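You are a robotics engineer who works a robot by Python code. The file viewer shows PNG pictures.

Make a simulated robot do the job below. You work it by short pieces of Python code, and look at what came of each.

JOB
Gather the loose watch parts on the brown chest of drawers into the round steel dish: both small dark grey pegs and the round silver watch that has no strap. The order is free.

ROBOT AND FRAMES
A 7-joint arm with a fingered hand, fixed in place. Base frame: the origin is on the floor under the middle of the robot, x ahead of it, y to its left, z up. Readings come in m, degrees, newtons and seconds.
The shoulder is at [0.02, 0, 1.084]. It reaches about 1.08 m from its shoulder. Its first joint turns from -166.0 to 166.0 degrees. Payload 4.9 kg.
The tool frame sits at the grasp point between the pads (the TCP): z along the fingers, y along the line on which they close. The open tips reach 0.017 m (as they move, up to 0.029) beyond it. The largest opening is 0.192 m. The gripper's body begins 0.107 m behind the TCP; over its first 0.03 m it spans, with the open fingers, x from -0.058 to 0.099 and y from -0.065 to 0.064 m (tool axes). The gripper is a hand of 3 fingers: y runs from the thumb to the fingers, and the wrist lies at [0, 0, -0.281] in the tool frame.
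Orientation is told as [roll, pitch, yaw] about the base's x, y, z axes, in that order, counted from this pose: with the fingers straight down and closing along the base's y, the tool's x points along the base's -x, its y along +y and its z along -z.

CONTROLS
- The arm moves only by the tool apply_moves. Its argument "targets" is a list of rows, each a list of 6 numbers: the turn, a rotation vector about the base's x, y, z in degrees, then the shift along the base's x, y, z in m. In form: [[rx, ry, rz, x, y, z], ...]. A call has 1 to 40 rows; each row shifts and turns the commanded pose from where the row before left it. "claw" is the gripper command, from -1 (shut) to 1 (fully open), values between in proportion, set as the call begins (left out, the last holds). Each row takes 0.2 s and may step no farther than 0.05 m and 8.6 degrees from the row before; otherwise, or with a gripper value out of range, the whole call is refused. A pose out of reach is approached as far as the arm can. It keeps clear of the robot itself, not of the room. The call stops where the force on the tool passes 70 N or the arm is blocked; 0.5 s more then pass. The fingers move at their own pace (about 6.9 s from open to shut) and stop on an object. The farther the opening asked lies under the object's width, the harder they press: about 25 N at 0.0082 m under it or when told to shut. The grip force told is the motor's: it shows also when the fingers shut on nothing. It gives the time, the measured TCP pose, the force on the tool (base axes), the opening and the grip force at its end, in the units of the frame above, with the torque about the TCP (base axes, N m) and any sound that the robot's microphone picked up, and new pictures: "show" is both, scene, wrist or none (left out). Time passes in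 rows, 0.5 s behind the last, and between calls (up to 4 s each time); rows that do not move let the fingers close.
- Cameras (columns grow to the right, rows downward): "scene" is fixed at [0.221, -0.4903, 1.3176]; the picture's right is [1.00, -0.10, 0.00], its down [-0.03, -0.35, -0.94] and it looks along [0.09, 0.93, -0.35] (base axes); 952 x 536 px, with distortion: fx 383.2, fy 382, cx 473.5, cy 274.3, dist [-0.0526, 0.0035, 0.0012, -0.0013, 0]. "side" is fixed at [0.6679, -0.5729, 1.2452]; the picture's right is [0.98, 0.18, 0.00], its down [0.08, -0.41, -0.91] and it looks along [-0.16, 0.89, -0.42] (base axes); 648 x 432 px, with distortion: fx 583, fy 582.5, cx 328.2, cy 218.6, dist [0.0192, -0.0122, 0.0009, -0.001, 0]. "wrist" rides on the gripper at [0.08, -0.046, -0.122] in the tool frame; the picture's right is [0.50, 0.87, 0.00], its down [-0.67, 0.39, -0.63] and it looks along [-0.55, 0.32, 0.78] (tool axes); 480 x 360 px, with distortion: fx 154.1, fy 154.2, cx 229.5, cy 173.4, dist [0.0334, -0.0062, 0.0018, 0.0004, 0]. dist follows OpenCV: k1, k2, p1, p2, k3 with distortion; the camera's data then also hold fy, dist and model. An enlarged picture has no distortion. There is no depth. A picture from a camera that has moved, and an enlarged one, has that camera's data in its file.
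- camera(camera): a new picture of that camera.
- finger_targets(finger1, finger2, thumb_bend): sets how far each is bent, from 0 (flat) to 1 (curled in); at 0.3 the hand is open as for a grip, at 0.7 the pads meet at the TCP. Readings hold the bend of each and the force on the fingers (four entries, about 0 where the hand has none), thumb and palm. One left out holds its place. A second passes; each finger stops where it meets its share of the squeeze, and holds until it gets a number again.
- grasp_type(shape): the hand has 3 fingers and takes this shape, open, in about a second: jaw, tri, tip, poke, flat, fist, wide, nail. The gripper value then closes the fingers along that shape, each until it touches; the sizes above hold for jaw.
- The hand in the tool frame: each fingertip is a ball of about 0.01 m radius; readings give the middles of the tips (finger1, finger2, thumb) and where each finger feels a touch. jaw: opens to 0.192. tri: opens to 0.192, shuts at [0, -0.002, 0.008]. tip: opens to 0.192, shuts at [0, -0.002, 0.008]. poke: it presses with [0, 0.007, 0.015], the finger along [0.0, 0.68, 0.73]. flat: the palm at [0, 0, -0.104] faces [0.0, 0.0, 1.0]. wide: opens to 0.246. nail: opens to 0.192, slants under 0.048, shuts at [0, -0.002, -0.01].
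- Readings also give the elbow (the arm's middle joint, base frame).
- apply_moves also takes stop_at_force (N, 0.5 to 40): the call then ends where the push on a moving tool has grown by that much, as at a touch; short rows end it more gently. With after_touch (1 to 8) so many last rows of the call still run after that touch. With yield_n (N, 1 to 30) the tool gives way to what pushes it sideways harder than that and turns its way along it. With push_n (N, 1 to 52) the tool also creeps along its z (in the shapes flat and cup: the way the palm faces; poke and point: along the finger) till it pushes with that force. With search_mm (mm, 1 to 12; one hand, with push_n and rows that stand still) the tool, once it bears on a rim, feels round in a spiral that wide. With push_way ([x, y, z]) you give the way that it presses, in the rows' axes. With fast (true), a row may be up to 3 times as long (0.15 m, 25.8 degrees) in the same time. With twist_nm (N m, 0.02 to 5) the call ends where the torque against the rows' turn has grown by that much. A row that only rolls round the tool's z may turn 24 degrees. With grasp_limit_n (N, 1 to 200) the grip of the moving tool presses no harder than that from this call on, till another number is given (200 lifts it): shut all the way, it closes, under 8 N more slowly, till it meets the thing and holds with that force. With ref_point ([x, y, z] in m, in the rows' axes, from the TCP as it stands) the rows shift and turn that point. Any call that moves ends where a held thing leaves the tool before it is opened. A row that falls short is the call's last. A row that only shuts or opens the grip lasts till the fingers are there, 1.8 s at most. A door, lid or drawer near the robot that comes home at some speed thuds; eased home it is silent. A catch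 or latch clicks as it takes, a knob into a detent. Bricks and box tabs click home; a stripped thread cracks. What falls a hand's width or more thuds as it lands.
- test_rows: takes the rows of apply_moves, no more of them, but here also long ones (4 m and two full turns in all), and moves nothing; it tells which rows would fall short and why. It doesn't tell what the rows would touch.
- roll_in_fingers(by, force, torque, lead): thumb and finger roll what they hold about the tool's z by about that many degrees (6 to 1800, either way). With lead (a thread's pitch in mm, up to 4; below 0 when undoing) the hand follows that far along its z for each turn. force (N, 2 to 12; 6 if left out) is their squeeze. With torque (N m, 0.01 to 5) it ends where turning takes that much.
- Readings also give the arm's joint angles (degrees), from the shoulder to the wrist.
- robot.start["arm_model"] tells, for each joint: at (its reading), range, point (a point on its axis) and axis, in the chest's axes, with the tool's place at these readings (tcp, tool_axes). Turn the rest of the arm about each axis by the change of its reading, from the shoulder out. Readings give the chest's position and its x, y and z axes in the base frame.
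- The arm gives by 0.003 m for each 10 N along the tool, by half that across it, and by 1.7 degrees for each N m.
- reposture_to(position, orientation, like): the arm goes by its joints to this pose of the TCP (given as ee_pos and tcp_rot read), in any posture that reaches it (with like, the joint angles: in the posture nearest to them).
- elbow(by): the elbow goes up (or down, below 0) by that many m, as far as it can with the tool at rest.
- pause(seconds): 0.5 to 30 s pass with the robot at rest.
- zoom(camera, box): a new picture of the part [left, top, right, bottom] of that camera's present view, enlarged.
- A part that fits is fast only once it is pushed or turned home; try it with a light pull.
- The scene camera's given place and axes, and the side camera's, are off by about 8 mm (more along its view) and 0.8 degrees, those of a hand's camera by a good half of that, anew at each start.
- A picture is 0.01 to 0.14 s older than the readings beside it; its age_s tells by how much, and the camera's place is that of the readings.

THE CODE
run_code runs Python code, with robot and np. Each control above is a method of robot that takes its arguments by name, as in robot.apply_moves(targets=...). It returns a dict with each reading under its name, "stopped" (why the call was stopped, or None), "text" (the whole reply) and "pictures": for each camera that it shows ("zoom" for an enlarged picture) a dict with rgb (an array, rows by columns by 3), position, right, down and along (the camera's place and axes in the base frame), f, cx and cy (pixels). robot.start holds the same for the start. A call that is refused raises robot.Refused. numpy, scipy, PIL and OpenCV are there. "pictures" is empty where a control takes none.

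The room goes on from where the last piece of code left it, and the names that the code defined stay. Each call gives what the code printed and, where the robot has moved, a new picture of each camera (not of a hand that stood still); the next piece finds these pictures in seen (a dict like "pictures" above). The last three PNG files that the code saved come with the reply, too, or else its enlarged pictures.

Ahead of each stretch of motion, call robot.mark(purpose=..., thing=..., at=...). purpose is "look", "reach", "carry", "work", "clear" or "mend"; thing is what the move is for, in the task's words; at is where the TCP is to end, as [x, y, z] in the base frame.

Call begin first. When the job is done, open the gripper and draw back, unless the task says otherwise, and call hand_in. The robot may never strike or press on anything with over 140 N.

Request:
begin()

```text
The code runs in /workdir/runs/start0.
time_s: 0.0
ee_pos: [0.4042, 0.4479, 1.0732]
tcp_rot: [0.0, 0.0, -0.1]
ft_force: [0.3, 1.1, -1.8]
wrist_torque: [0.02, -0.03, -0.04]
width: 0.192
grasp_force: 0.0
shape: jaw
bend: [0.3, 0.3, 0.3]
finger forces: [0.0, 0.0, 0.0, 0.0, 0.0, 0.0]
fingertips: [[0.0919, 0.0532, 0.0084], [-0.0904, 0.0524, 0.008], [-0.0001, -0.1053, 0.0076]]
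joint angles: [-56.1, 17.5, 7.0, 77.6, 0.0, 78.0, -33.9]
elbow: [0.1113, 0.1364, 1.4066]
chest position: [0.0008, 0.0006, 1.085]
chest axes: [[1.0, 0.0, 0.0], [0.0, 1.0, -0.0001], [0.0, 0.0001, 1.0]]
at 0 s; pictures: scene, wrist, side
```

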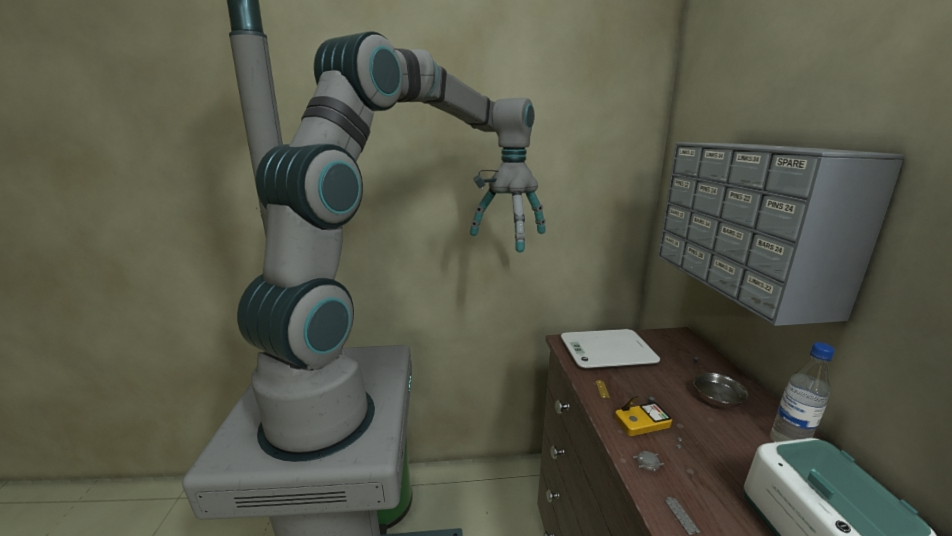

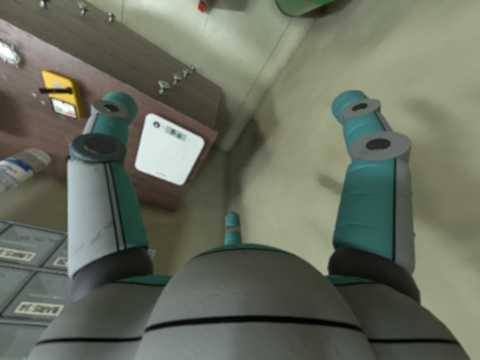

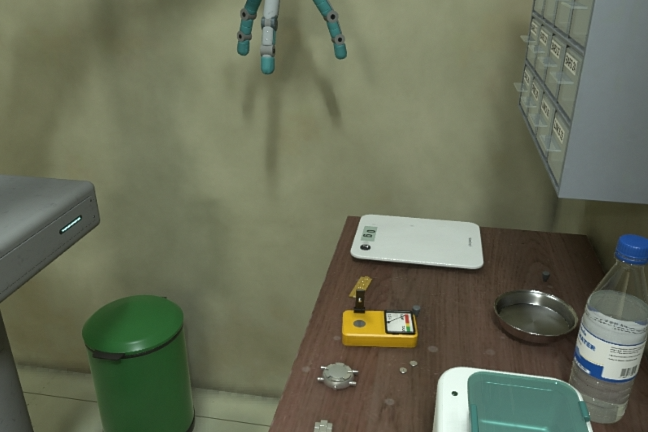

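```python
print(robot.start.keys())
print(robot.start['arm_model'])
for k,v in robot.start['pictures'].items():
    print(k,{a:b for a,b in v.items() if a!='rgb'})
from PIL import Image
z1=robot.zoom(camera='side',box=[300,250,600,432])
z2=robot.zoom(camera='scene',box=[560,320,800,536])
for n,z in (('a',z1),('b',z2)):
    p=z['pictures']['zoom'];print({a:b for a,b in p.items() if a!='rgb'},p['rgb'].shape)
    Image.fromarray(p['rgb']).save(n+'.png')
```

```text
dict_keys(['stopped', 'text', 'time_s', 'ee_pos', 'tcp_rot', 'ft_force', 'wrist_torque', 'width', 'grasp_force', 'shape', 'bend', 'finger forces', 'fingertips', 'joint angles', 'elbow', 'chest position', 'chest axes', 'pictures', 'arm_model'])
{'at': [-56.08, 17.48, 6.98, 77.55, -0.01, 78.0, -33.92], 'range': [[-164.0, 164.0], [-84.0, 118.0], [-26.0, 95.0], [2.0, 147.0], [-164.0, 164.0], [-115.0, 115.0], [-172.0, 172.0]], 'point': [[0.02, -0.0001, -0.1732], [0.02, -0.0001, 0.0002], [0.0503, 0.045, 0.1728], [0.1122, 0.137, 0.321], [0.1903, 0.2532, 0.3317], [0.4033, 0.4477, 0.2722], [0.4033, 0.4477, 0.2022]], 'axis': [[0.0, 0.0001, -1.0], [-0.8298, 0.5581, 0.0], [-0.8298, 0.5581, 0.0], [-0.8298, 0.5581, 0.0], [0.5459, 0.8117, -0.2079], [-0.8298, 0.5581, -0.0001], [0.0001, 0.0, -1.0]], 'slides': [False, False, False, False, False, False, False], 'tcp': [0.4034, 0.4477, -0.009], 'tool_axes': [[-1.0, 0.0, -0.0001], [0.0, 1.0, 0.0], [0.0001, 0.0, -1.0]]}
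scene {'position': array([ 0.221 , -0.4903,  1.3176]), 'right': array([ 0.9952, -0.0983,  0.    ]), 'down': array([-0.0346, -0.3505, -0.9359]), 'along': array([ 0.092 ,  0.9314, -0.3522]), 'f': 383.2, 'cx': 473.5, 'cy': 274.3, 'fy': 382.0, 'dist': array([-0.0526,  0.0035,  0.0012, -0.0013,  0.    ]), 'model': 'radial', 'age_s': 0.091}
wrist {'position': array([0.3234, 0.4019, 1.1977]), 'right': array([-0.4995,  0.8663, -0.0015]), 'down': array([0.6713, 0.3881, 0.6315]), 'along': array([ 0.5477,  0.3145, -0.7754]), 'f': 154.1, 'cx': 229.5, 'cy': 173.4, 'fy': 154.2, 'dist': array([ 0.0334, -0.0062,  0.0018,  0.0004,  0.    ]), 'model': 'radial', 'age_s': 0.072}
side {'position': array([ 0.6679, -0.5729,  1.2452]), 'right': array([0.9839, 0.1787, 0.    ]), 'down': array([ 0.0751, -0.4132, -0.9075]), 'along': array([-0.1622,  0.8929, -0.4199]), 'f': 583.0, 'cx': 328.2, 'cy': 218.6, 'fy': 582.5, 'dist': array([ 0.0192, -0.0122,  0.0009, -0.001 ,  0.    ]), 'model': 'radial', 'age_s': 0.084}
{'position': array([ 0.6679, -0.5729,  1.2452]), 'right': array([0.9839, 0.1787, 0.    ]), 'down': array([ 0.0751, -0.4132, -0.9075]), 'along': array([-0.1622,  0.8929, -0.4199]), 'f': 1262.2, 'cx': 60.9, 'cy': -41.6, 'age_s': 0.084} (436, 648, 3)
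{'position': array([ 0.221 , -0.4903,  1.3176]), 'right': array([ 0.9952, -0.0983,  0.    ]), 'down': array([-0.0346, -0.3505, -0.9359]), 'along': array([ 0.092 ,  0.9314, -0.3522]), 'f': 877.1, 'cx': -24.5, 'cy': -105.3, 'age_s': 0.091} (537, 952, 3)
at 0 s; pictures: a.png, b.png
```

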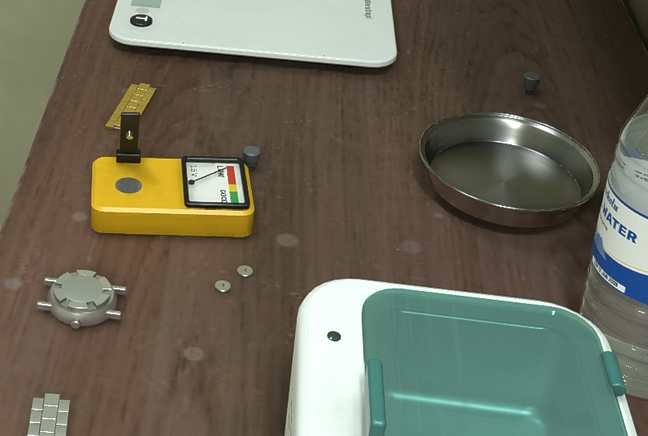

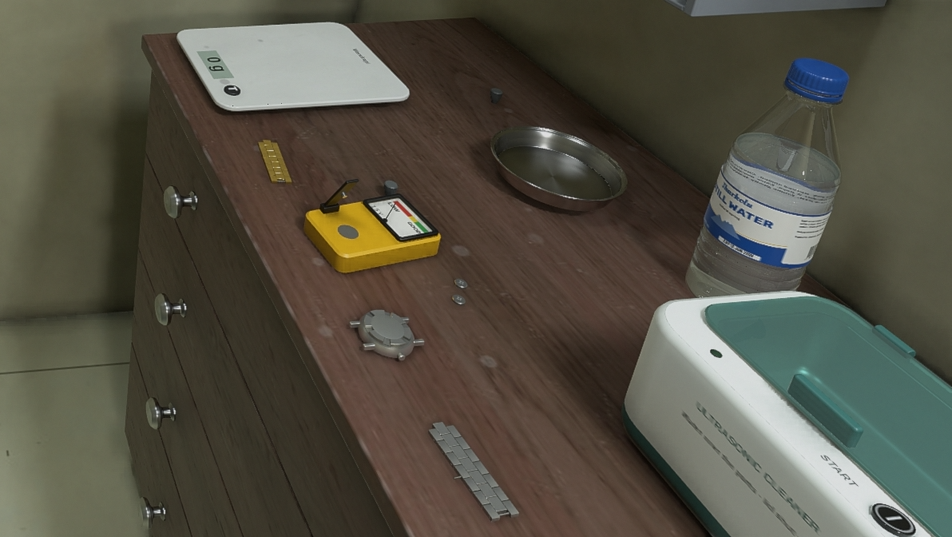

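```python
import cv2
def zm(cam,cx,cy,w):
    W,H={'scene':(952,536),'side':(648,432),'wrist':(480,360)}[cam]
    h=w*H/W
    return robot.zoom(camera=cam,box=[int(cx-w/2),int(cy-h/2),int(cx+w/2),int(cy+h/2)])['pictures']['zoom']
Z={}
Z['s1']=zm('side',412,312,72);Z['s2']=zm('side',545,280,72);Z['s3']=zm('side',338,376,72)
Z['c1']=zm('scene',650,402,80);Z['c2']=zm('scene',696,361,80);Z['c3']=zm('scene',648,460,80)
for i in '123':
    a=Z['s'+i]['rgb'];b=Z['c'+i]['rgb']
    print(a.shape,b.shape)
    im=np.zeros((max(a.shape[0],b.shape[0]),a.shape[1]+b.shape[1],3),np.uint8)
    im[:a.shape[0],:a.shape[1]]=a;im[:b.shape[0],a.shape[1]:]=b
    Image.fromarray(im).save('p'+i+'.png')
```

```text
(436, 648, 3) (537, 952, 3)
(436, 648, 3) (537, 952, 3)
(436, 648, 3) (537, 952, 3)
at 0 s; pictures: p1.png, p2.png, p3.png
```

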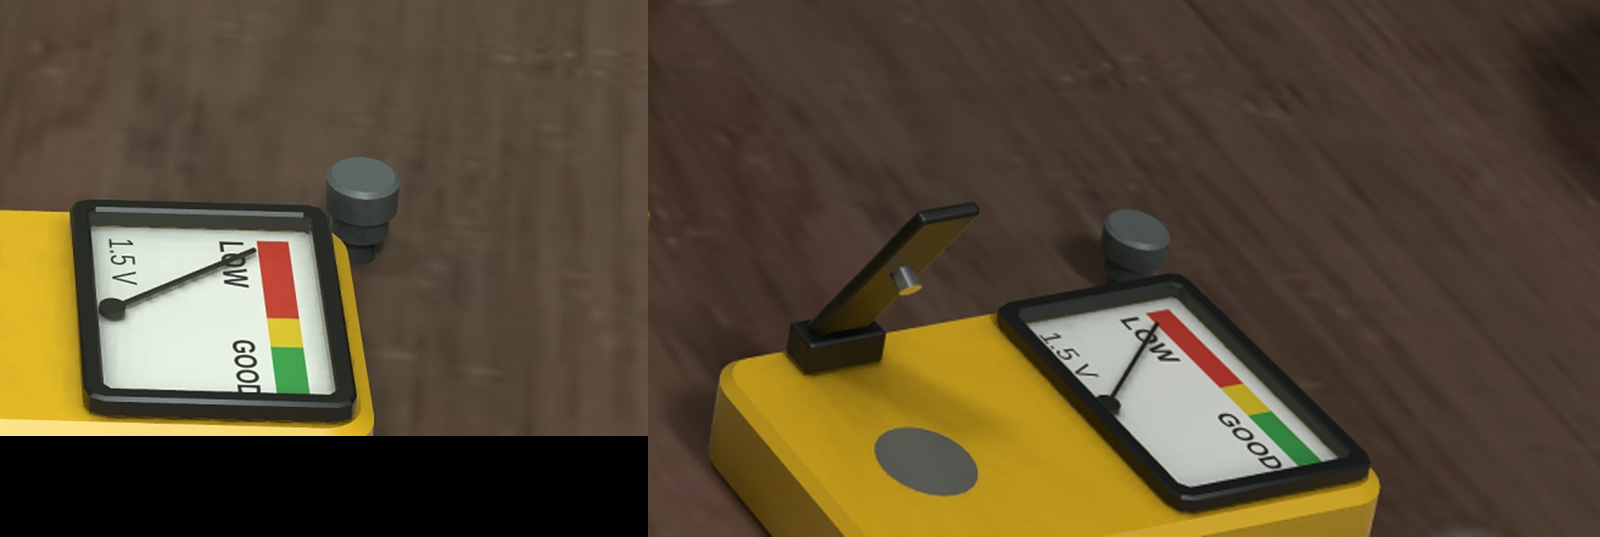

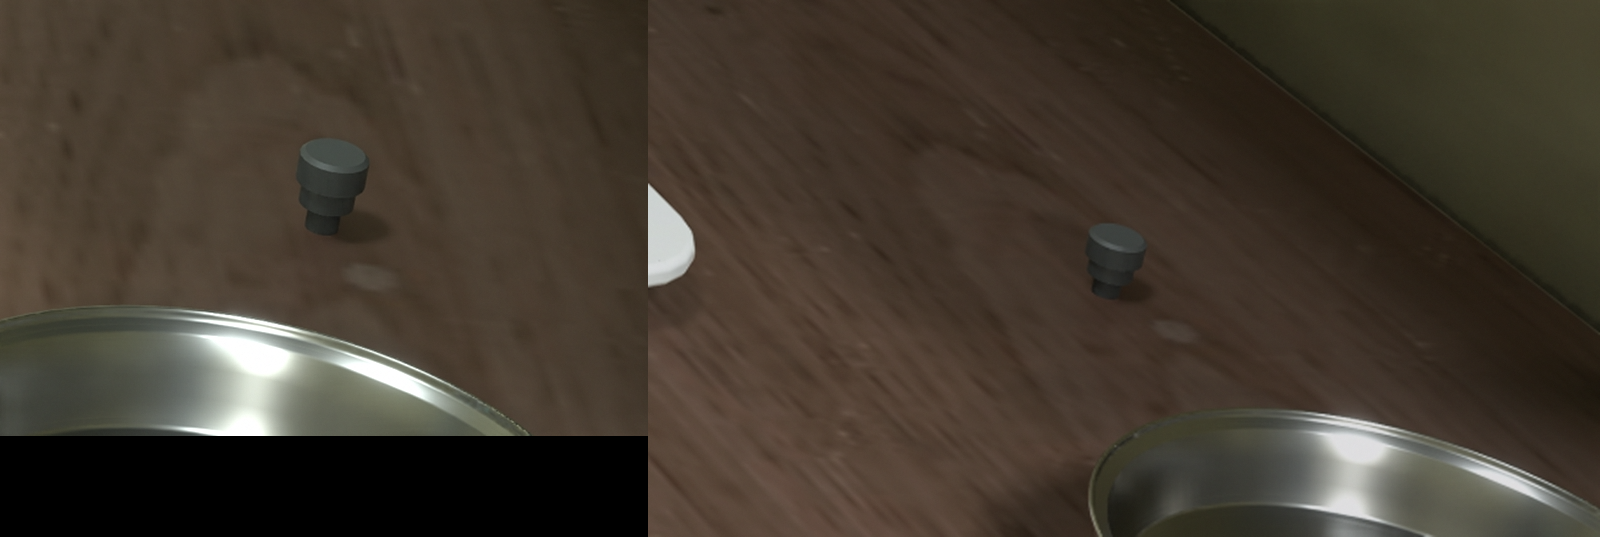

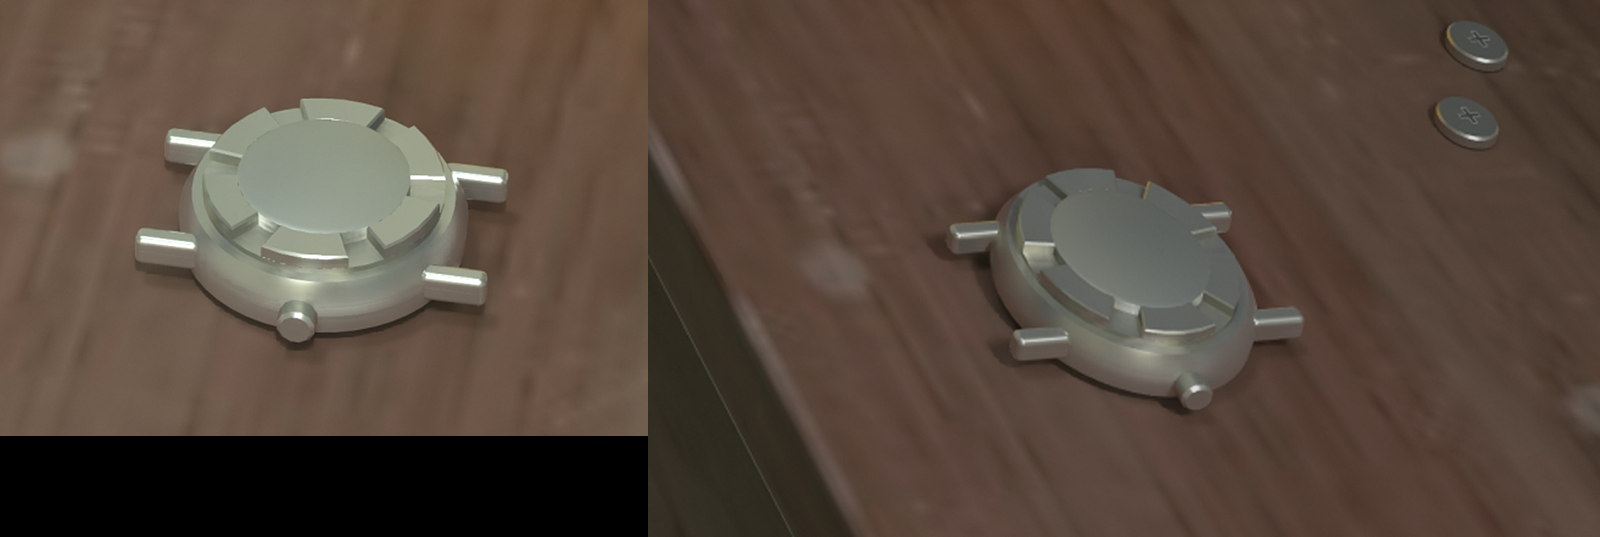

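```python
def ray(p,u,v):
    if 'dist' in p and p['dist'] is not None:
        K=np.array([[p['f'],0,p['cx']],[0,p.get('fy',p['f']),p['cy']],[0,0,1]])
        x,y=cv2.undistortPoints(np.array([[[u,v]]],float),K,np.array(p['dist']))[0,0]
    else:
        x=(u-p['cx'])/p['f'];y=(v-p['cy'])/p.get('fy',p['f'])
    d=p['right']*x+p['down']*y+p['along']
    return np.array(p['position']),d/np.linalg.norm(d)
def tri(*rs):
    A=np.zeros((3,3));b=np.zeros(3)
    for o,d in rs:
        M=np.eye(3)-np.outer(d,d);A+=M;b+=M@o
    X=np.linalg.solve(A,b)
    return X,[round(float(np.linalg.norm(np.cross(X-o,d))),4) for o,d in rs]
def onz(r,z):
    o,d=r;return o+d*(z-o[2])/d[2]
np.set_printoptions(precision=4,suppress=True)
print('peg1 top',tri(ray(Z['s1'],362,177),ray(Z['c1'],1136-648,229)))
print('peg2 top',tri(ray(Z['s2'],333,155),ray(Z['c2'],1116-648,237)))
print('peg2 foot',tri(ray(Z['s2'],322,227),ray(Z['c2'],1105-648,291)))
print('watch top',tri(ray(Z['s3'],324,175),ray(Z['c3'],1131-648,248)))
print('crown',tri(ray(Z['s3'],295,326),ray(Z['c3'],1197-648,396)))
print('spot',tri(ray(Z['s2'],370,277),ray(Z['c2'],1175-648,331)))
print('spot',tri(ray(Z['s3'],35,157),ray(Z['c3'],836-648,270)))
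A=z1['pictures']['zoom'];B=z2['pictures']['zoom']
print('cell',tri(ray(A,245,270),ray(B,461,283)),tri(ray(A,223,286),ray(B,459,299)))
print('tare',tri(ray(A,141,20),ray(B,232,90)))
print('led',tri(ray(A,334,336),ray(B,716,353)))
Z['s4']=zm('side',290,50,140);Z['c4']=zm('scene',510,215,160)
Z['s5']=zm('side',535,315,108);Z['c5']=zm('scene',720,388,90)
Z['s6']=zm('side',540,130,216);Z['c6']=zm('scene',770,240,360)
def pair(i,fn=None):
    a=Z['s'+i]['rgb'];b=Z['c'+i]['rgb']
    im=np.zeros((max(a.shape[0],b.shape[0]),a.shape[1]+b.shape[1],3),np.uint8)
    im[:a.shape[0],:a.shape[1]]=a;im[:b.shape[0],a.shape[1]:]=b
    Image.fromarray(im).save(fn or 'p'+i+'.png')
for i in '456':pair(i)
```

```text
peg1 top (array([0.6658, 0.1299, 0.786 ]), [0.0012, 0.0012])
peg2 top (array([0.8597, 0.2616, 0.7874]), [0.0008, 0.0008])
peg2 foot (array([0.86  , 0.2612, 0.7733]), [0.0007, 0.0007])
watch top (array([ 0.5791, -0.0198,  0.7826]), [0.001, 0.001])
crown (array([ 0.5789, -0.0413,  0.7754]), [0.0009, 0.0009])
spot (array([0.8655, 0.2454, 0.7733]), [0.0008, 0.0008])
spot (array([ 0.5371, -0.0094,  0.7711]), [0.001, 0.001])
cell (array([0.6675, 0.0237, 0.7735]), [0.0012, 0.0012]) (array([0.6559, 0.0083, 0.773 ]), [0.0009, 0.0009])
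tare (array([0.5741, 0.2853, 0.7925]), [0.0019, 0.0019])
led (array([ 0.7073, -0.1361,  0.8706]), [0.0006, 0.0006])
at 0 s; pictures: p4.png, p5.png, p6.png
```

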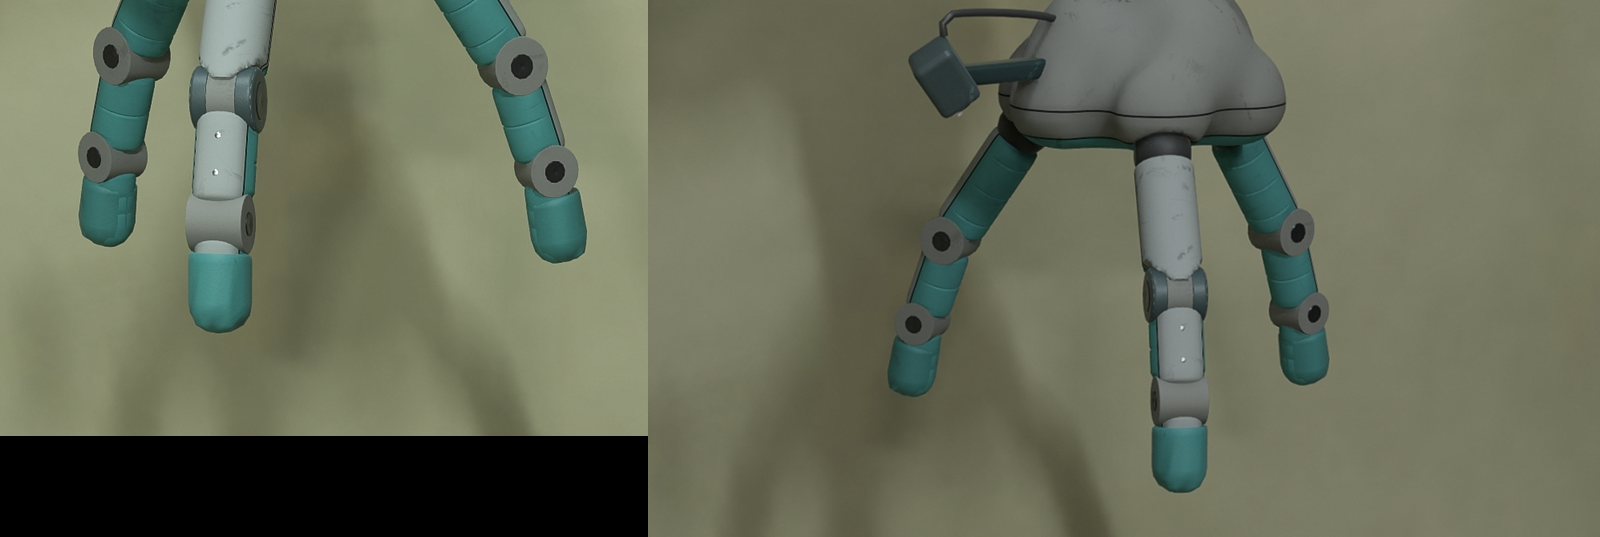

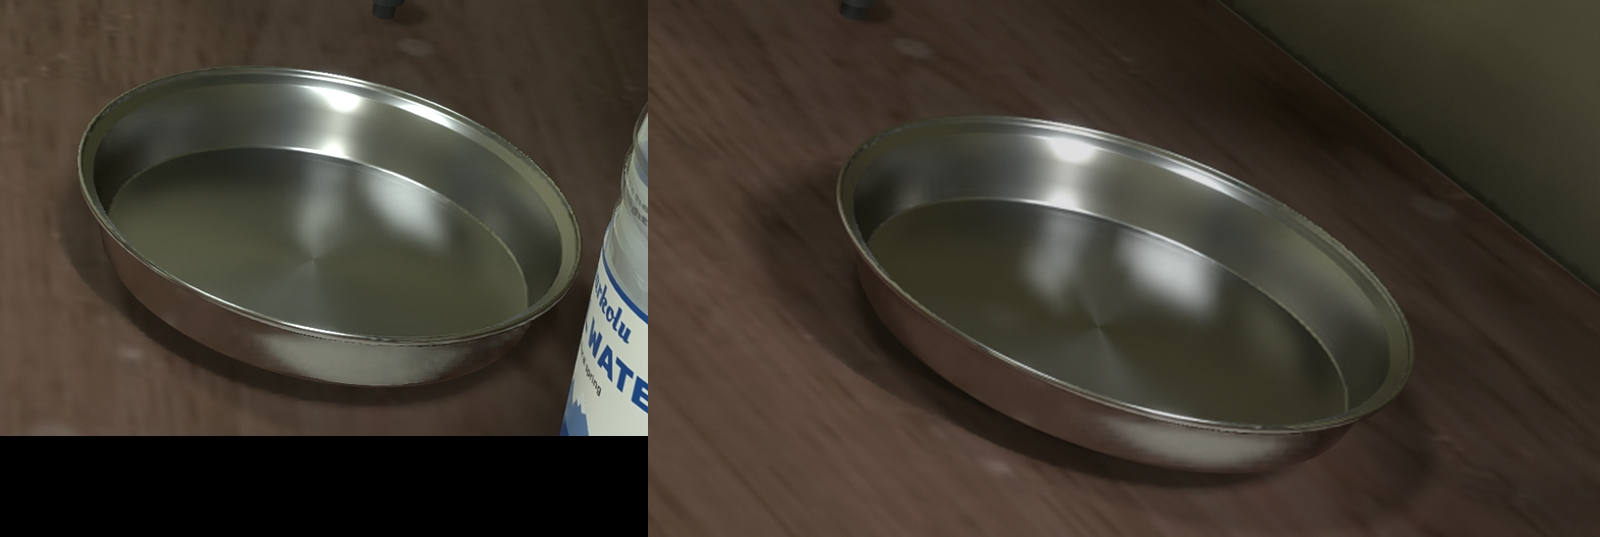

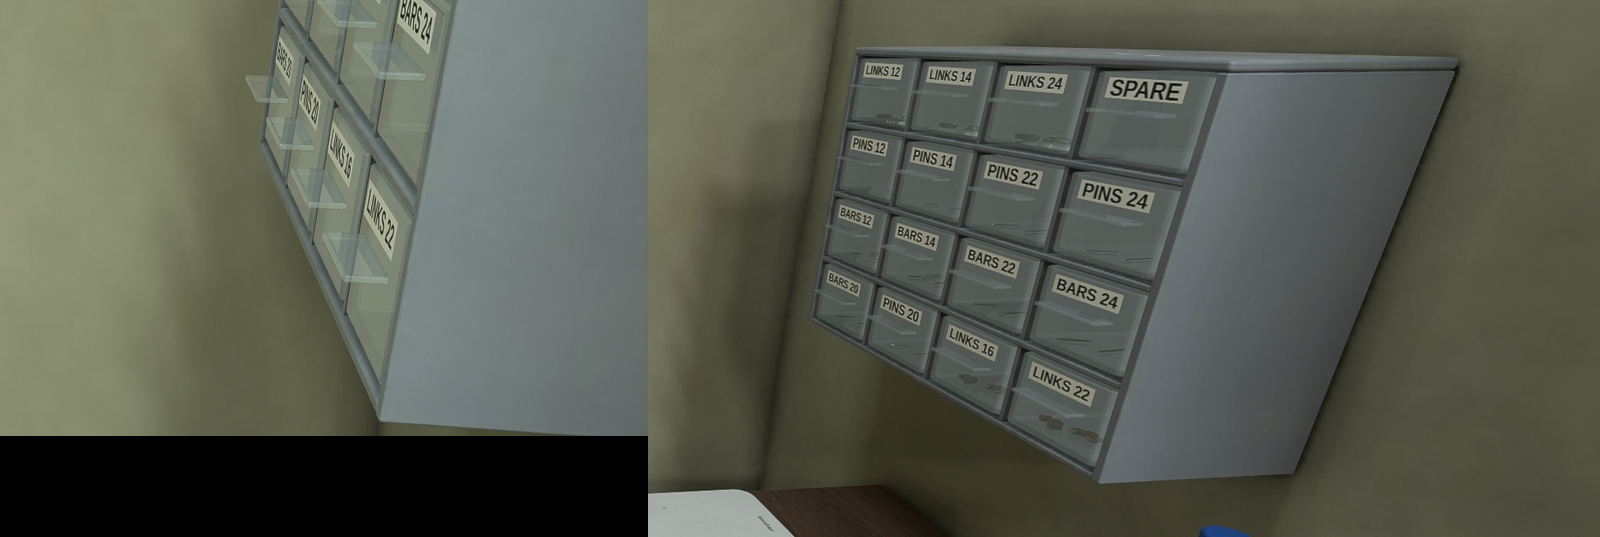

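```python
def T(i,a,b): return tri(ray(Z['s'+i],*a),ray(Z['c'+i],b[0]-648,b[1]))
print('cab near bottom',T('6',(381,420),(1100,483)))
print('cab far bottom',T('6',(261,149),(812,320)))
print('LINKS22',T('6',(381,219),(1060,383)))
print('dish centre',T('5',(313,260),(1099,327)))
print('thumb',T('4',(220,304),(1179,466)))
print('f1',T('4',(107,220),(911,373)))
print('f2',T('4',(558,236),(1305,361)))
print('screw',T('4',(218,134),(1182,327)))
S=robot.start['pictures']
print('cap',tri(ray(S['side'],634,243),ray(S['scene'],823,347)))
def proj(p,X):
    X=np.atleast_2d(X)-p['position']
    c=np.c_[X@p['right'],X@p['down'],X@p['along']]
    K=np.array([[p['f'],0,p['cx']],[0,p.get('fy',p['f']),p['cy']],[0,0,1]])
    return cv2.projectPoints(c,np.zeros(3),np.zeros(3),K,np.array(p.get('dist',np.zeros(5))))[0][:,0]
def onx(r,x):
    o,d=r;return o+d*(x-o[0])/d[0]
def ony(r,x):
    o,d=r;return o+d*(x-o[1])/d[1]
c=T('6',(381,420),(1100,483))[0]
print('top near',onx(ray(Z['c6'],1232-648,62),c[0]),'top far',onx(ray(Z['c6'],857-648,49),c[0]),'back',onz(ray(Z['c6'],1296-648,472),c[2]))
print('tester')
print(T('1',(112,308),(1108,404)),T('1',(78,202),(999,309)),T('1',(326,208),(1175,276)),T('1',(354,405),(1368,461)))
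for uv in [(95,158),(250,158),(254,210),(92,208)]: print(onz(ray(A,*uv),0.79))
print('arm tip',tri(ray(A,131,114),ray(B,352,181)))
print('scale',[onz(ray(A,*uv),0.785) for uv in [(110,35),(396,62)]])
print('gold',[onz(ray(A,*uv),0.774) for uv in [(107,125),(134,84),(156,90)]])
print('dish rim',[onz(ray(Z['s5'],*uv),0.793) for uv in [(79,160),(581,250),(260,66),(410,345)]])
print('dish rim',[onz(ray(Z['c5'],uv[0]-648,uv[1]),0.793) for uv in [(837,195),(1415,350),(990,116),(1280,433)]])
print('cleaner',[onz(ray(A,*uv),0.87) for uv in [(298,310),(340,279),(560,303)]])
```

```text
cab near bottom (array([0.8057, 0.031 , 1.0059]), [0.001, 0.001])
cab far bottom (array([0.8061, 0.4122, 1.0085]), [0.0013, 0.0013])
LINKS22 (array([0.8058, 0.0858, 1.0629]), [0.001, 0.001])
dish centre (array([0.8236, 0.1275, 0.7837]), [0.0007, 0.0007])
thumb (array([0.4074, 0.3249, 1.0724]), [0.003, 0.003])
f1 (array([0.3183, 0.4777, 1.0737]), [0.0039, 0.0039])
f2 (array([0.4987, 0.4783, 1.0736]), [0.0028, 0.0028])
screw (array([0.4076, 0.3305, 1.1265]), [0.0035, 0.0035])
cap (array([ 0.8749, -0.0085,  0.9791]), [0.0003, 0.0003])
top near [0.8057 0.0336 1.2977] top far [0.8057 0.4189 1.2971] back [0.9647 0.0304 1.0059]
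tester
(array([0.6308, 0.0793, 0.7919]), [0.0011, 0.0011]) (array([0.6234, 0.1033, 0.7936]), [0.0015, 0.0015]) (array([0.6607, 0.1098, 0.7926]), [0.0016, 0.0016]) (array([0.6673, 0.0608, 0.7925]), [0.001, 0.001])
[0.5679 0.0996 0.79  ]
[0.6655 0.1173 0.79  ]
[0.6704 0.0619 0.79  ]
[0.5744 0.0465 0.79  ]
arm tip (array([0.5925, 0.0767, 0.8381]), [0.0014, 0.0014])
scale [array([0.5522, 0.2747, 0.785 ]), array([0.7658, 0.2708, 0.785 ])]
gold [array([0.5663, 0.1648, 0.774 ]), array([0.5776, 0.2233, 0.774 ]), array([0.5944, 0.2177, 0.774 ])]
dish rim [array([0.7727, 0.1465, 0.793 ]), array([0.8801, 0.1293, 0.793 ]), array([0.8191, 0.1968, 0.793 ]), array([0.837 , 0.0857, 0.793 ])]
dish rim [array([0.7855, 0.1648, 0.793 ]), array([0.8745, 0.102 , 0.793 ]), array([0.841 , 0.1896, 0.793 ]), array([0.8257, 0.0804, 0.793 ])]
cleaner [array([ 0.6922, -0.1204,  0.87  ]), array([ 0.7108, -0.0956,  0.87  ]), array([ 0.8069, -0.0948,  0.87  ])]
at 0 s; pictures: none, as the robot has not moved
```

```python
def zb(cam,box): return robot.zoom(camera=cam,box=[int(b) for b in box])['pictures']['zoom']
def mosaic(ps,fn,cols=2,scale=1):
    ims=[p['rgb'] if isinstance(p,dict) else p for p in ps]
    if scale!=1: ims=[cv2.resize(i,None,fx=scale,fy=scale,interpolation=cv2.INTER_CUBIC) for i in ims]
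    h=max(i.shape[0] for i in ims);w=max(i.shape[1] for i in ims)
    rows=(len(ims)+cols-1)//cols
    im=np.zeros((h*rows,w*cols,3),np.uint8)
    for k,i in enumerate(ims):
        im[(k//cols)*h:(k//cols)*h+i.shape[0],(k%cols)*w:(k%cols)*w+i.shape[1]]=i
    Image.fromarray(im).save(fn);print(fn,'cell',w,h)
Z['w0a']=zb('wrist',[20,62,100,122]);Z['w0b']=zb('wrist',[120,105,220,180]);Z['w0c']=zb('wrist',[0,20,80,80]);Z['w0d']=zb('wrist',[0,215,120,305])
mosaic([Z['w0a'],Z['w0b'],Z['w0c'],Z['w0d']],'w.png')
Z['w0e']=zb('wrist',[75,80,155,140]);Z['w0f']=zb('wrist',[315,80,395,140]);Z['w0g']=zb('wrist',[192,200,272,260]);Z['w0h']=zb('wrist',[0,130,80,190])
mosaic([Z['w0e'],Z['w0f'],Z['w0g'],Z['w0h']],'w2.png')
Z['c7']=zm('scene',490,165,300)
mosaic([Z['c7']],'c7.png',cols=1)
print({a:b for a,b in Z['w0a'].items() if a!='rgb'})
```

```text
w.png cell 480 358
w2.png cell 480 358
c7.png cell 952 537
{'position': array([0.3234, 0.4019, 1.1977]), 'right': array([-0.4995,  0.8663, -0.0015]), 'down': array([0.6713, 0.3881, 0.6315]), 'along': array([ 0.5477,  0.3145, -0.7754]), 'f': 939.8, 'cx': 1240.3, 'cy': 662.9, 'age_s': 0.072}
at 0 s; pictures: w.png, w2.png, c7.png
```

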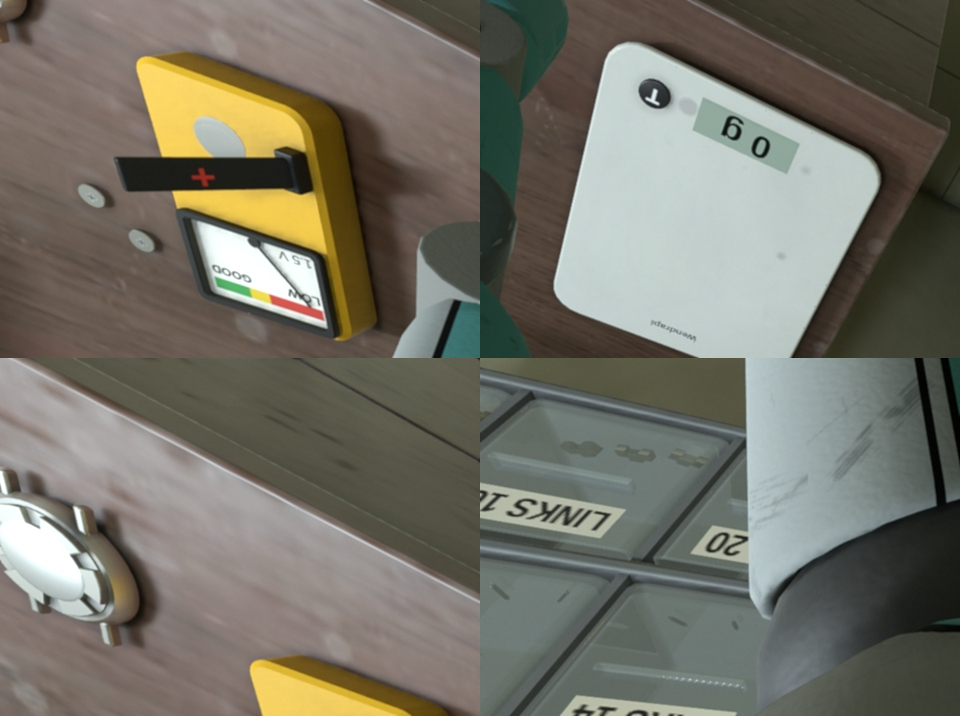

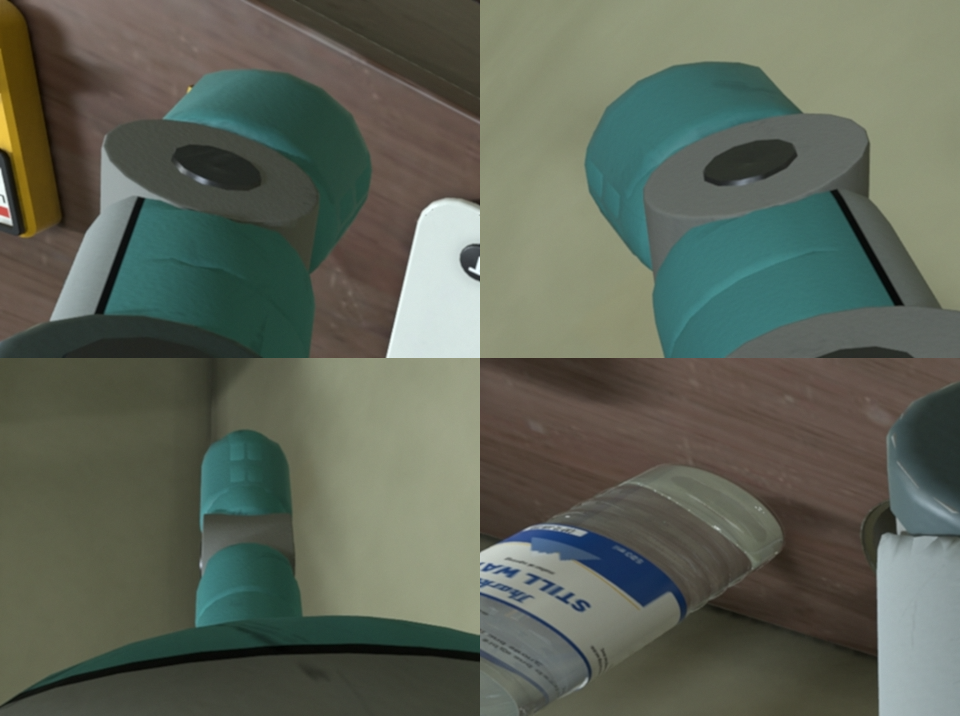

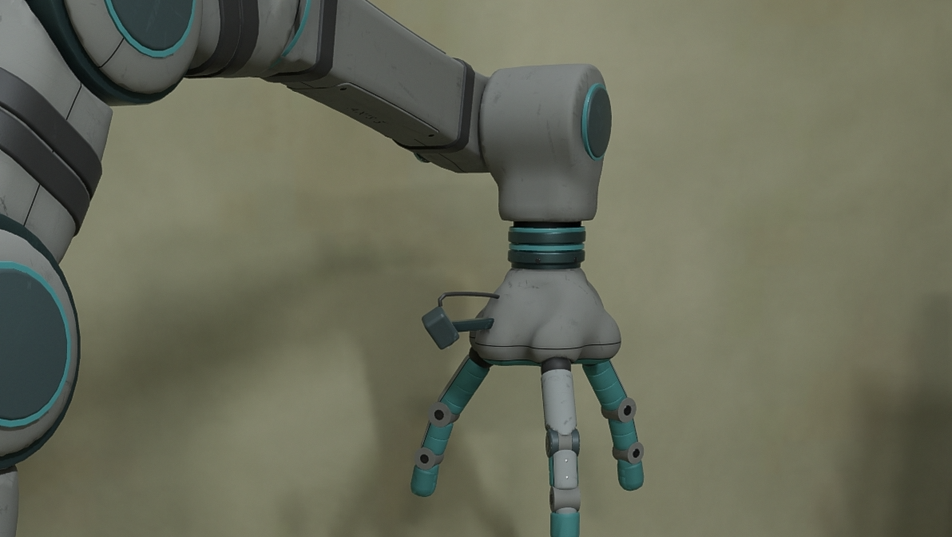

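```python
from scipy.optimize import least_squares
from scipy.spatial.transform import Rotation as R
Z['sA']=A;Z['cB']=B
OBS=[]  # (point, pic key, u, v, sigma px)
KN={}   # known points name->(xyz,sigma)
def ob(n,k,u,v,s=1.5): OBS.append((n,k,u,v,s))
def ob2(n,i,a,b,s=2): ob(n,'s'+i,*a,s);ob(n,'c'+i,b[0]-648,b[1],s)
ob2('peg1','1',(362,177),(1136,229));ob2('peg2','2',(333,155),(1116,237));ob2('peg2foot','2',(322,227),(1105,291),3)
ob2('watch','3',(324,175),(1131,248));ob2('crown','3',(295,326),(1197,396));ob2('t_spot2','2',(370,277),(1175,331),3);ob2('t_spot3','3',(35,157),(836,270),5)
ob('cell1','sA',245,270,1);ob('cell1','c3',1479-648,39,2);ob('cell1','w0a',141,241,2)
ob('cell2','sA',223,286,1);ob('cell2','c3',1469-648,115,2);ob('cell2','w0a',91,196,2)
ob('tare','sA',141,20,1);ob('tare','cB',232,90,1);ob('tare','w0b',654-480,94,1.5)
ob('led','sA',334,336,1);ob('led','cB',716,353,1)
ob2('needle','1',(112,308),(1108,404));ob('needle','w0a',255,243,1.5)
ob('pad','sA',128,185,1);ob('pad','c1',926-648,461,2);ob('pad','w0a',219,138,2.5)
ob2('cabN','6',(381,420),(1100,483));ob2('cabF','6',(261,149),(812,320));ob2('dish','5',(313,260),(1099,327))
ob2('th0','4',(220,304),(1179,466),3);ob2('f10','4',(107,220),(911,373),3);ob2('f20','4',(558,236),(1305,361),3);ob2('screw0','4',(218,134),(1182,327))
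ob('f20','w0g',245,472-358,8)
def Rtool(rpy): return R.from_euler('xyz',rpy,degrees=True).as_matrix()@np.diag([-1,1,-1])
def tips(r): return np.array(r['ee_pos'])+np.array(r['fingertips'])@Rtool(r['tcp_rot']).T
t0=tips(robot.start);print(t0)
for n,t in zip(['f10','f20','th0'],t0):KN[n]=(t,0.0012)
CI={'c':0,'s':1,'w':2}
def corr(p,d):
    M=np.c_[p['right'],p['down'],p['along']]
    q=dict(p);q['position']=p['position']+M@d[:3]
    M2=M@R.from_rotvec(d[3:]).as_matrix()
    q['right'],q['down'],q['along']=M2.T
    return q
def pj(p,X):
    X=X-p['position'];z=X@p['along']
    return np.array([p['cx']+p['f']*(X@p['right'])/z,p['cy']+p['f']*(X@p['down'])/z])
TABLE=[None]
def BA(verbose=True):
    global D,P,ZT
    names=sorted({o[0] for o in OBS})
    X0=[]
    for n in names:
        rs=[ray(Z[o[1]],o[2],o[3]) for o in OBS if o[0]==n]
        X0.append(KN[n][0] if n in KN else (tri(*rs)[0] if len(rs)>1 else onz(rs[0],0.77)))
    sig=np.array([[.005,.005,.008,.008,.008,.008]]*2+[[.003,.003,.004,.005,.005,.005]])
    def f(x):
        d=x[:18].reshape(3,6);zt=x[18];Pp=dict(zip(names,x[19:].reshape(-1,3)))
        cs={k:corr(Z[k],d[CI[k[0]]]) for k in {o[1] for o in OBS}}
        r=[(pj(cs[k],Pp[n])-[u,v])/s for n,k,u,v,s in OBS]
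        r.append((d/sig).ravel())
        r+=[(Pp[n]-KN[n][0])/KN[n][1] for n in KN if n in Pp]
        r+=[[(Pp[n][2]-zt)/0.0002] for n in names if n.startswith('t_') or n=='peg2foot']
        r.append([(Pp['peg1'][2]-Pp['peg2'][2])/0.0002])
        if TABLE[0]: r.append([(zt-TABLE[0])/0.001])
        return np.concatenate(r)
    s=least_squares(f,np.r_[np.zeros(18),0.77,np.ravel(X0)],x_scale=0.01)
    D=s.x[:18].reshape(3,6);ZT=s.x[18];P=dict(zip(names,s.x[19:].reshape(-1,3)))
    sd=np.sqrt(np.diag(np.linalg.inv(s.jac.T@s.jac)))
    if verbose:
        print('cost',s.cost,'zt',ZT,sd[18]);print(D)
        for i,n in enumerate(names):print(n,P[n],sd[19+3*i:22+3*i])
        for o,r in zip(OBS,s.fun[:2*len(OBS)].reshape(-1,2)):
            if np.abs(r).max()>2:print('res',o,r*o[4])
def C(k): return corr(Z[k],D[CI[k[0]]])
BA()
print(pj(C('w0e'),P['peg1']),pj(C('w0a'),P['peg1']))
```

```text
[[0.3124 0.5013 1.0648]
 [0.4947 0.5001 1.0652]
 [0.4041 0.3426 1.0656]]
cost 4.231501386274236 zt 0.7588814043322796 0.002471633488696326
[[-0.0007 -0.0019  0.     -0.0008 -0.0076  0.0031]
 [ 0.0005  0.0001  0.0053 -0.0055  0.0005 -0.0042]
 [-0.0033  0.0017 -0.001  -0.0009 -0.0022  0.0023]]
cabF [0.8081 0.4322 0.9996] [0.0028 0.006  0.0023]
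cabN [0.8075 0.0418 0.9995] [0.0028 0.0034 0.0023]
cell1 [0.6691 0.0365 0.7616] [0.0022 0.0027 0.0025]
cell2 [0.6572 0.0206 0.7615] [0.0022 0.0027 0.0025]
crown [ 0.5791 -0.0304  0.7637] [0.002  0.0028 0.0025]
dish [0.8276 0.1436 0.7708] [0.0028 0.0029 0.0026]
f10 [0.312  0.5013 1.065 ] [0.001  0.0012 0.001 ]
f20 [0.4952 0.5004 1.0652] [0.0009 0.0011 0.0009]
led [ 0.7088 -0.1277  0.8626] [0.0025 0.0032 0.0026]
needle [0.6316 0.0933 0.7797] [0.0019 0.0025 0.0023]
pad [0.5927 0.0834 0.7791] [0.0018 0.0025 0.0023]
peg1 [0.667  0.1453 0.7733] [0.002  0.0024 0.0023]
peg2 [0.8646 0.2817 0.7733] [0.003  0.003  0.0023]
peg2foot [0.8649 0.2815 0.7589] [0.003  0.0031 0.0025]
screw0 [0.4036 0.3477 1.12  ] [0.001  0.0028 0.0011]
t_spot2 [0.8706 0.2654 0.7589] [0.0031 0.0031 0.0025]
t_spot3 [0.5366 0.0024 0.7589] [0.0019 0.0028 0.0025]
tare [0.5734 0.3056 0.7781] [0.0017 0.002  0.0021]
th0 [0.4037 0.3425 1.0651] [0.0009 0.0011 0.0009]
watch [ 0.5792 -0.0084  0.7709] [0.0019 0.0027 0.0025]
[ 90.1219 263.0229] [405.5277 366.7871]
at 0 s; pictures: none, as the robot has not moved
```

```python
def fitcircle(obs,x0):
    def f(x):
        return [np.linalg.norm(onz(ray(C(k),u,v),x[2])[:2]-x[:2])-x[3] for k,u,v in obs]
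    s=least_squares(f,x0,x_scale=0.01);return s.x,np.abs(s.fun).max()
rim=[('s5',*uv) for uv in [(79,160),(581,250),(260,66),(410,345),(120,97),(500,142),(530,320),(200,298)]]+[('c5',u-648,v) for u,v in [(837,195),(1415,350),(990,116),(1280,433),(1300,200),(1000,369)]]
print('rim',fitcircle(rim,[.83,.15,.78,.05]))
fl=[('s5',*uv) for uv in [(110,205),(260,147),(420,183),(526,290),(170,157)]]+[('c5',u-648,v) for u,v in [(870,238),(990,197),(1200,250),(1347,385),(1100,213)]]
print('floor',fitcircle(fl,[.83,.15,.77,.045]))
def TT(i,a,b): return tri(ray(C('s'+i),*a),ray(C('c'+i),b[0]-648,b[1]))
print('lugs',TT('3',(168,143),(951,236)),TT('3',(138,243),(1013,343)),TT('3',(506,180),(1230,212)),TT('3',(485,284),(1301,320)))
for k,n,w in [('s1','peg1',73),('s2','peg2',71),('s3','watch',288)]:
    p=C(k);X=P[n]-p['position'];z=X@p['along'];print(n,'dia',w/p['f']*z/np.hypot(1,X@p['right']/z))
print('tester',TT('1',(78,202),(999,309)),TT('1',(326,208),(1175,276)),TT('1',(354,405),(1368,461)))
for uv in [(0,211),(70,211),(332,232),(346,250),(372,410)]: print(onz(ray(C('s1'),*uv),0.7785))
print('peg2 edges',[ony(ray(C('s2'),*uv),P['peg2'][1]-r) for uv,r in [((333,175),.0057),((332,197),.0057),((328,215),.0045),((322,235),.0028)]])
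print('cap',tri(ray(corr(S['side'],D[1]),634,243),ray(corr(S['scene'],D[0]),823,347)))
print('handle',TT('6',(345,283),(1041,414)),TT('6',(257,100),(816,297)))
print('arm tip',tri(ray(C('sA'),131,114),ray(C('cB'),352,181),ray(C('w0a'),118,174)))
```

```text
rim (array([0.8271, 0.142 , 0.7891, 0.0555]), np.float64(0.004202578792956588))
floor (array([0.8276, 0.1431, 0.772 , 0.0462]), np.float64(0.0007253461924881868))
lugs (array([0.5556, 0.0025, 0.7641]), [0.0001, 0.0001]) (array([ 0.5554, -0.0181,  0.7637]), [0.0, 0.0]) (array([0.6029, 0.0018, 0.7654]), [0.0, 0.0]) (array([ 0.6029, -0.019 ,  0.7648]), [0.0001, 0.0001])
peg1 dia 0.011482083368938321
peg2 dia 0.011677617743120445
watch dia 0.03908253567799248
tester (array([0.6239, 0.1178, 0.7813]), [0.0003, 0.0003]) (array([0.6618, 0.1245, 0.7802]), [0.0004, 0.0004]) (array([0.6686, 0.0742, 0.7807]), [0.0, 0.0])
[0.612  0.1176 0.7785]
[0.6227 0.1197 0.7785]
[0.6631 0.1215 0.7785]
[0.6655 0.117  0.7785]
[0.6712 0.0765 0.7785]
peg2 edges [array([0.8639, 0.276 , 0.7726]), array([0.8644, 0.276 , 0.7682]), array([0.8646, 0.2772, 0.7638]), array([0.8646, 0.2789, 0.7587])]
cap (array([0.8777, 0.0022, 0.9723]), [0.0008, 0.0008])
handle (array([0.7982, 0.0967, 1.0316]), [0.0003, 0.0003]) (array([0.801 , 0.4212, 1.03  ]), [0.0011, 0.0011])
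arm tip (array([0.5923, 0.0884, 0.8284]), [0.0004, 0.0007, 0.0005])
at 0 s; pictures: none, as the robot has not moved
```

```python
def ROT(yaw,tilt=0,az=0):
    # fingers lean toward azimuth az
    ax=np.array([np.sin(np.radians(az)),-np.cos(np.radians(az)),0])
    return R.from_rotvec(ax*np.radians(tilt))*R.from_euler('z',yaw,degrees=True)
CMD=[np.array(robot.start['ee_pos']),ROT(0)]
def rows_of(poses,start=None):
    p,r=start or CMD;out=[]
    for q,s in poses:
        out.append(list(np.degrees((s*r.inv()).as_rotvec()))+list(np.array(q)-p));p,r=np.array(q),s
    return [[float(a) for a in o] for o in out]
print(ROT(-30,30).apply([0,0,-1]))
plan=[([.579,-.008,.9],ROT(-31)),([.579,-.008,.785],ROT(-31)),([.6,0,.9],ROT(-31)),([.82,.143,.85],ROT(-31,22)),([.82,.143,.80],ROT(-31,22)),([.667,.145,.85],ROT(-80)),([.667,.145,.78],ROT(-80)),([.667,.145,.85],ROT(-80)),([.82,.17,.81],ROT(-60,22)),([.82,.17,.85],ROT(-60,26)),([.86,.282,.785],ROT(-30,32))]
print(robot.test_rows(targets=rows_of(plan))['text'])
```

```text
[ 0.5    0.    -0.866]
every row is in reach
fingertips at the last pose, as now bent (base frame): [[0.819, 0.373, 0.752], [0.953, 0.282, 0.835], [0.818, 0.19, 0.752]]
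at 0 s; pictures: scene, wrist, side
```

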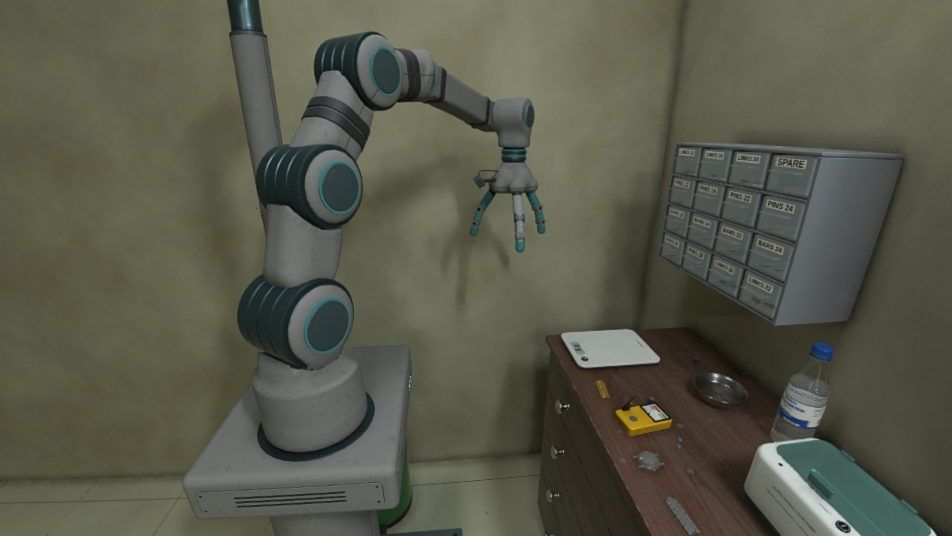

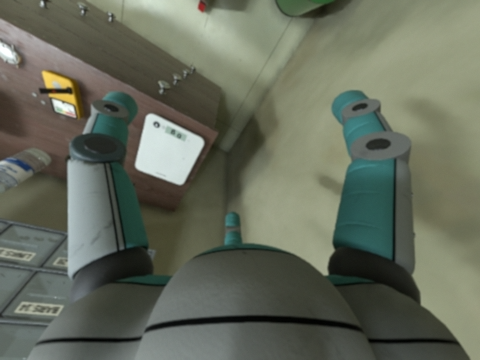

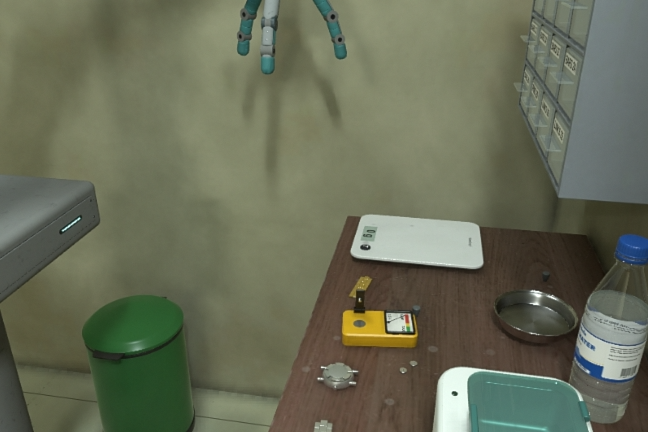

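```python
from scipy.special import comb
from scipy.spatial.transform import Slerp
def claw(w): return float(2*w/0.192-1)
def bez(pts,t):
    n=len(pts)-1;return sum(comb(n,i)*t**i*(1-t)**(n-i)*np.array(p,float) for i,p in enumerate(pts))
def ease(t): return 0.35*t+0.65*(3*t*t-2*t**3)
def path(ctrl,rot,n,r0=0,r1=1,start=None):
    p,r=start or CMD
    sl=Slerp([0,1],R.concatenate([r,rot]))
    out=[]
    for i in range(1,n+1):
        t=ease(i/n);out.append((bez([p]+ctrl,t),sl(float(np.clip((t-r0)/(r1-r0),0,1)))))
    return out
def go(poses,**kw):
    global L
    L=robot.apply_moves(targets=rows_of(poses),**kw)
    CMD[0],CMD[1]=np.array(poses[-1][0]),poses[-1][1]
    print(L['text']);print('cmd',CMD[0],'tips',tips(L),tips(L).mean(0));return L
tg=[.579,-.0084,.815]
robot.mark(purpose='reach',thing='round silver watch',at=[.579,-.0084,.785])
H1=go(path([[.52,.2,1.07],[.579,-.0084,1.0],tg],ROT(-31),26,0,.85),claw=claw(.054))
Z['s8']=zm('side',338,355,120);Z['c8']=zm('scene',652,445,130)
pair('8')
Z['w1a']=zb('wrist',[170,110,290,200]);Z['w1']=zb('wrist',[60,40,420,310])
mosaic([Z['w1a'],Z['w1']],'w.png',scale=2)
```

```text
time_s: 5.7
ee_pos: [0.5787, -0.0066, 0.8164]
tcp_rot: [0.1, -0.1, -31.0]
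ft_force: [0.0, -0.7, -0.2]
wrist_torque: [0.02, 0.01, 0.01]
width: 0.0536
grasp_force: 0.2
shape: jaw
bend: [0.59, 0.59, 0.59]
finger forces: [0.1, 0.1, 0.0, 0.0, 0.1, 0.1]
fingertips: [[0.0319, 0.0181, 0.0068], [-0.0305, 0.018, 0.0068], [-0.0004, -0.0361, 0.0074]]
joint angles: [-6.2, 21.4, 22.0, 89.6, 0.0, 46.9, -52.8]
elbow: [0.2382, 0.0229, 1.3571]
joints allow a turn about the tool's z of: [220.0, -120.0]
chest position: [0.0009, 0.0005, 1.085]
chest axes: [[1.0, 0.0, -0.0001], [0.0, 1.0, 0.0], [0.0001, 0.0, 1.0]]
cmd [ 0.579  -0.0084  0.815 ] tips [[ 0.5607  0.0253  0.8096]
 [ 0.6141 -0.0069  0.8097]
 [ 0.5605 -0.0377  0.8089]] [ 0.5784 -0.0064  0.8094]
w.png cell 960 716
at 6 s; pictures: scene, wrist, side, p8.png, w.png
```

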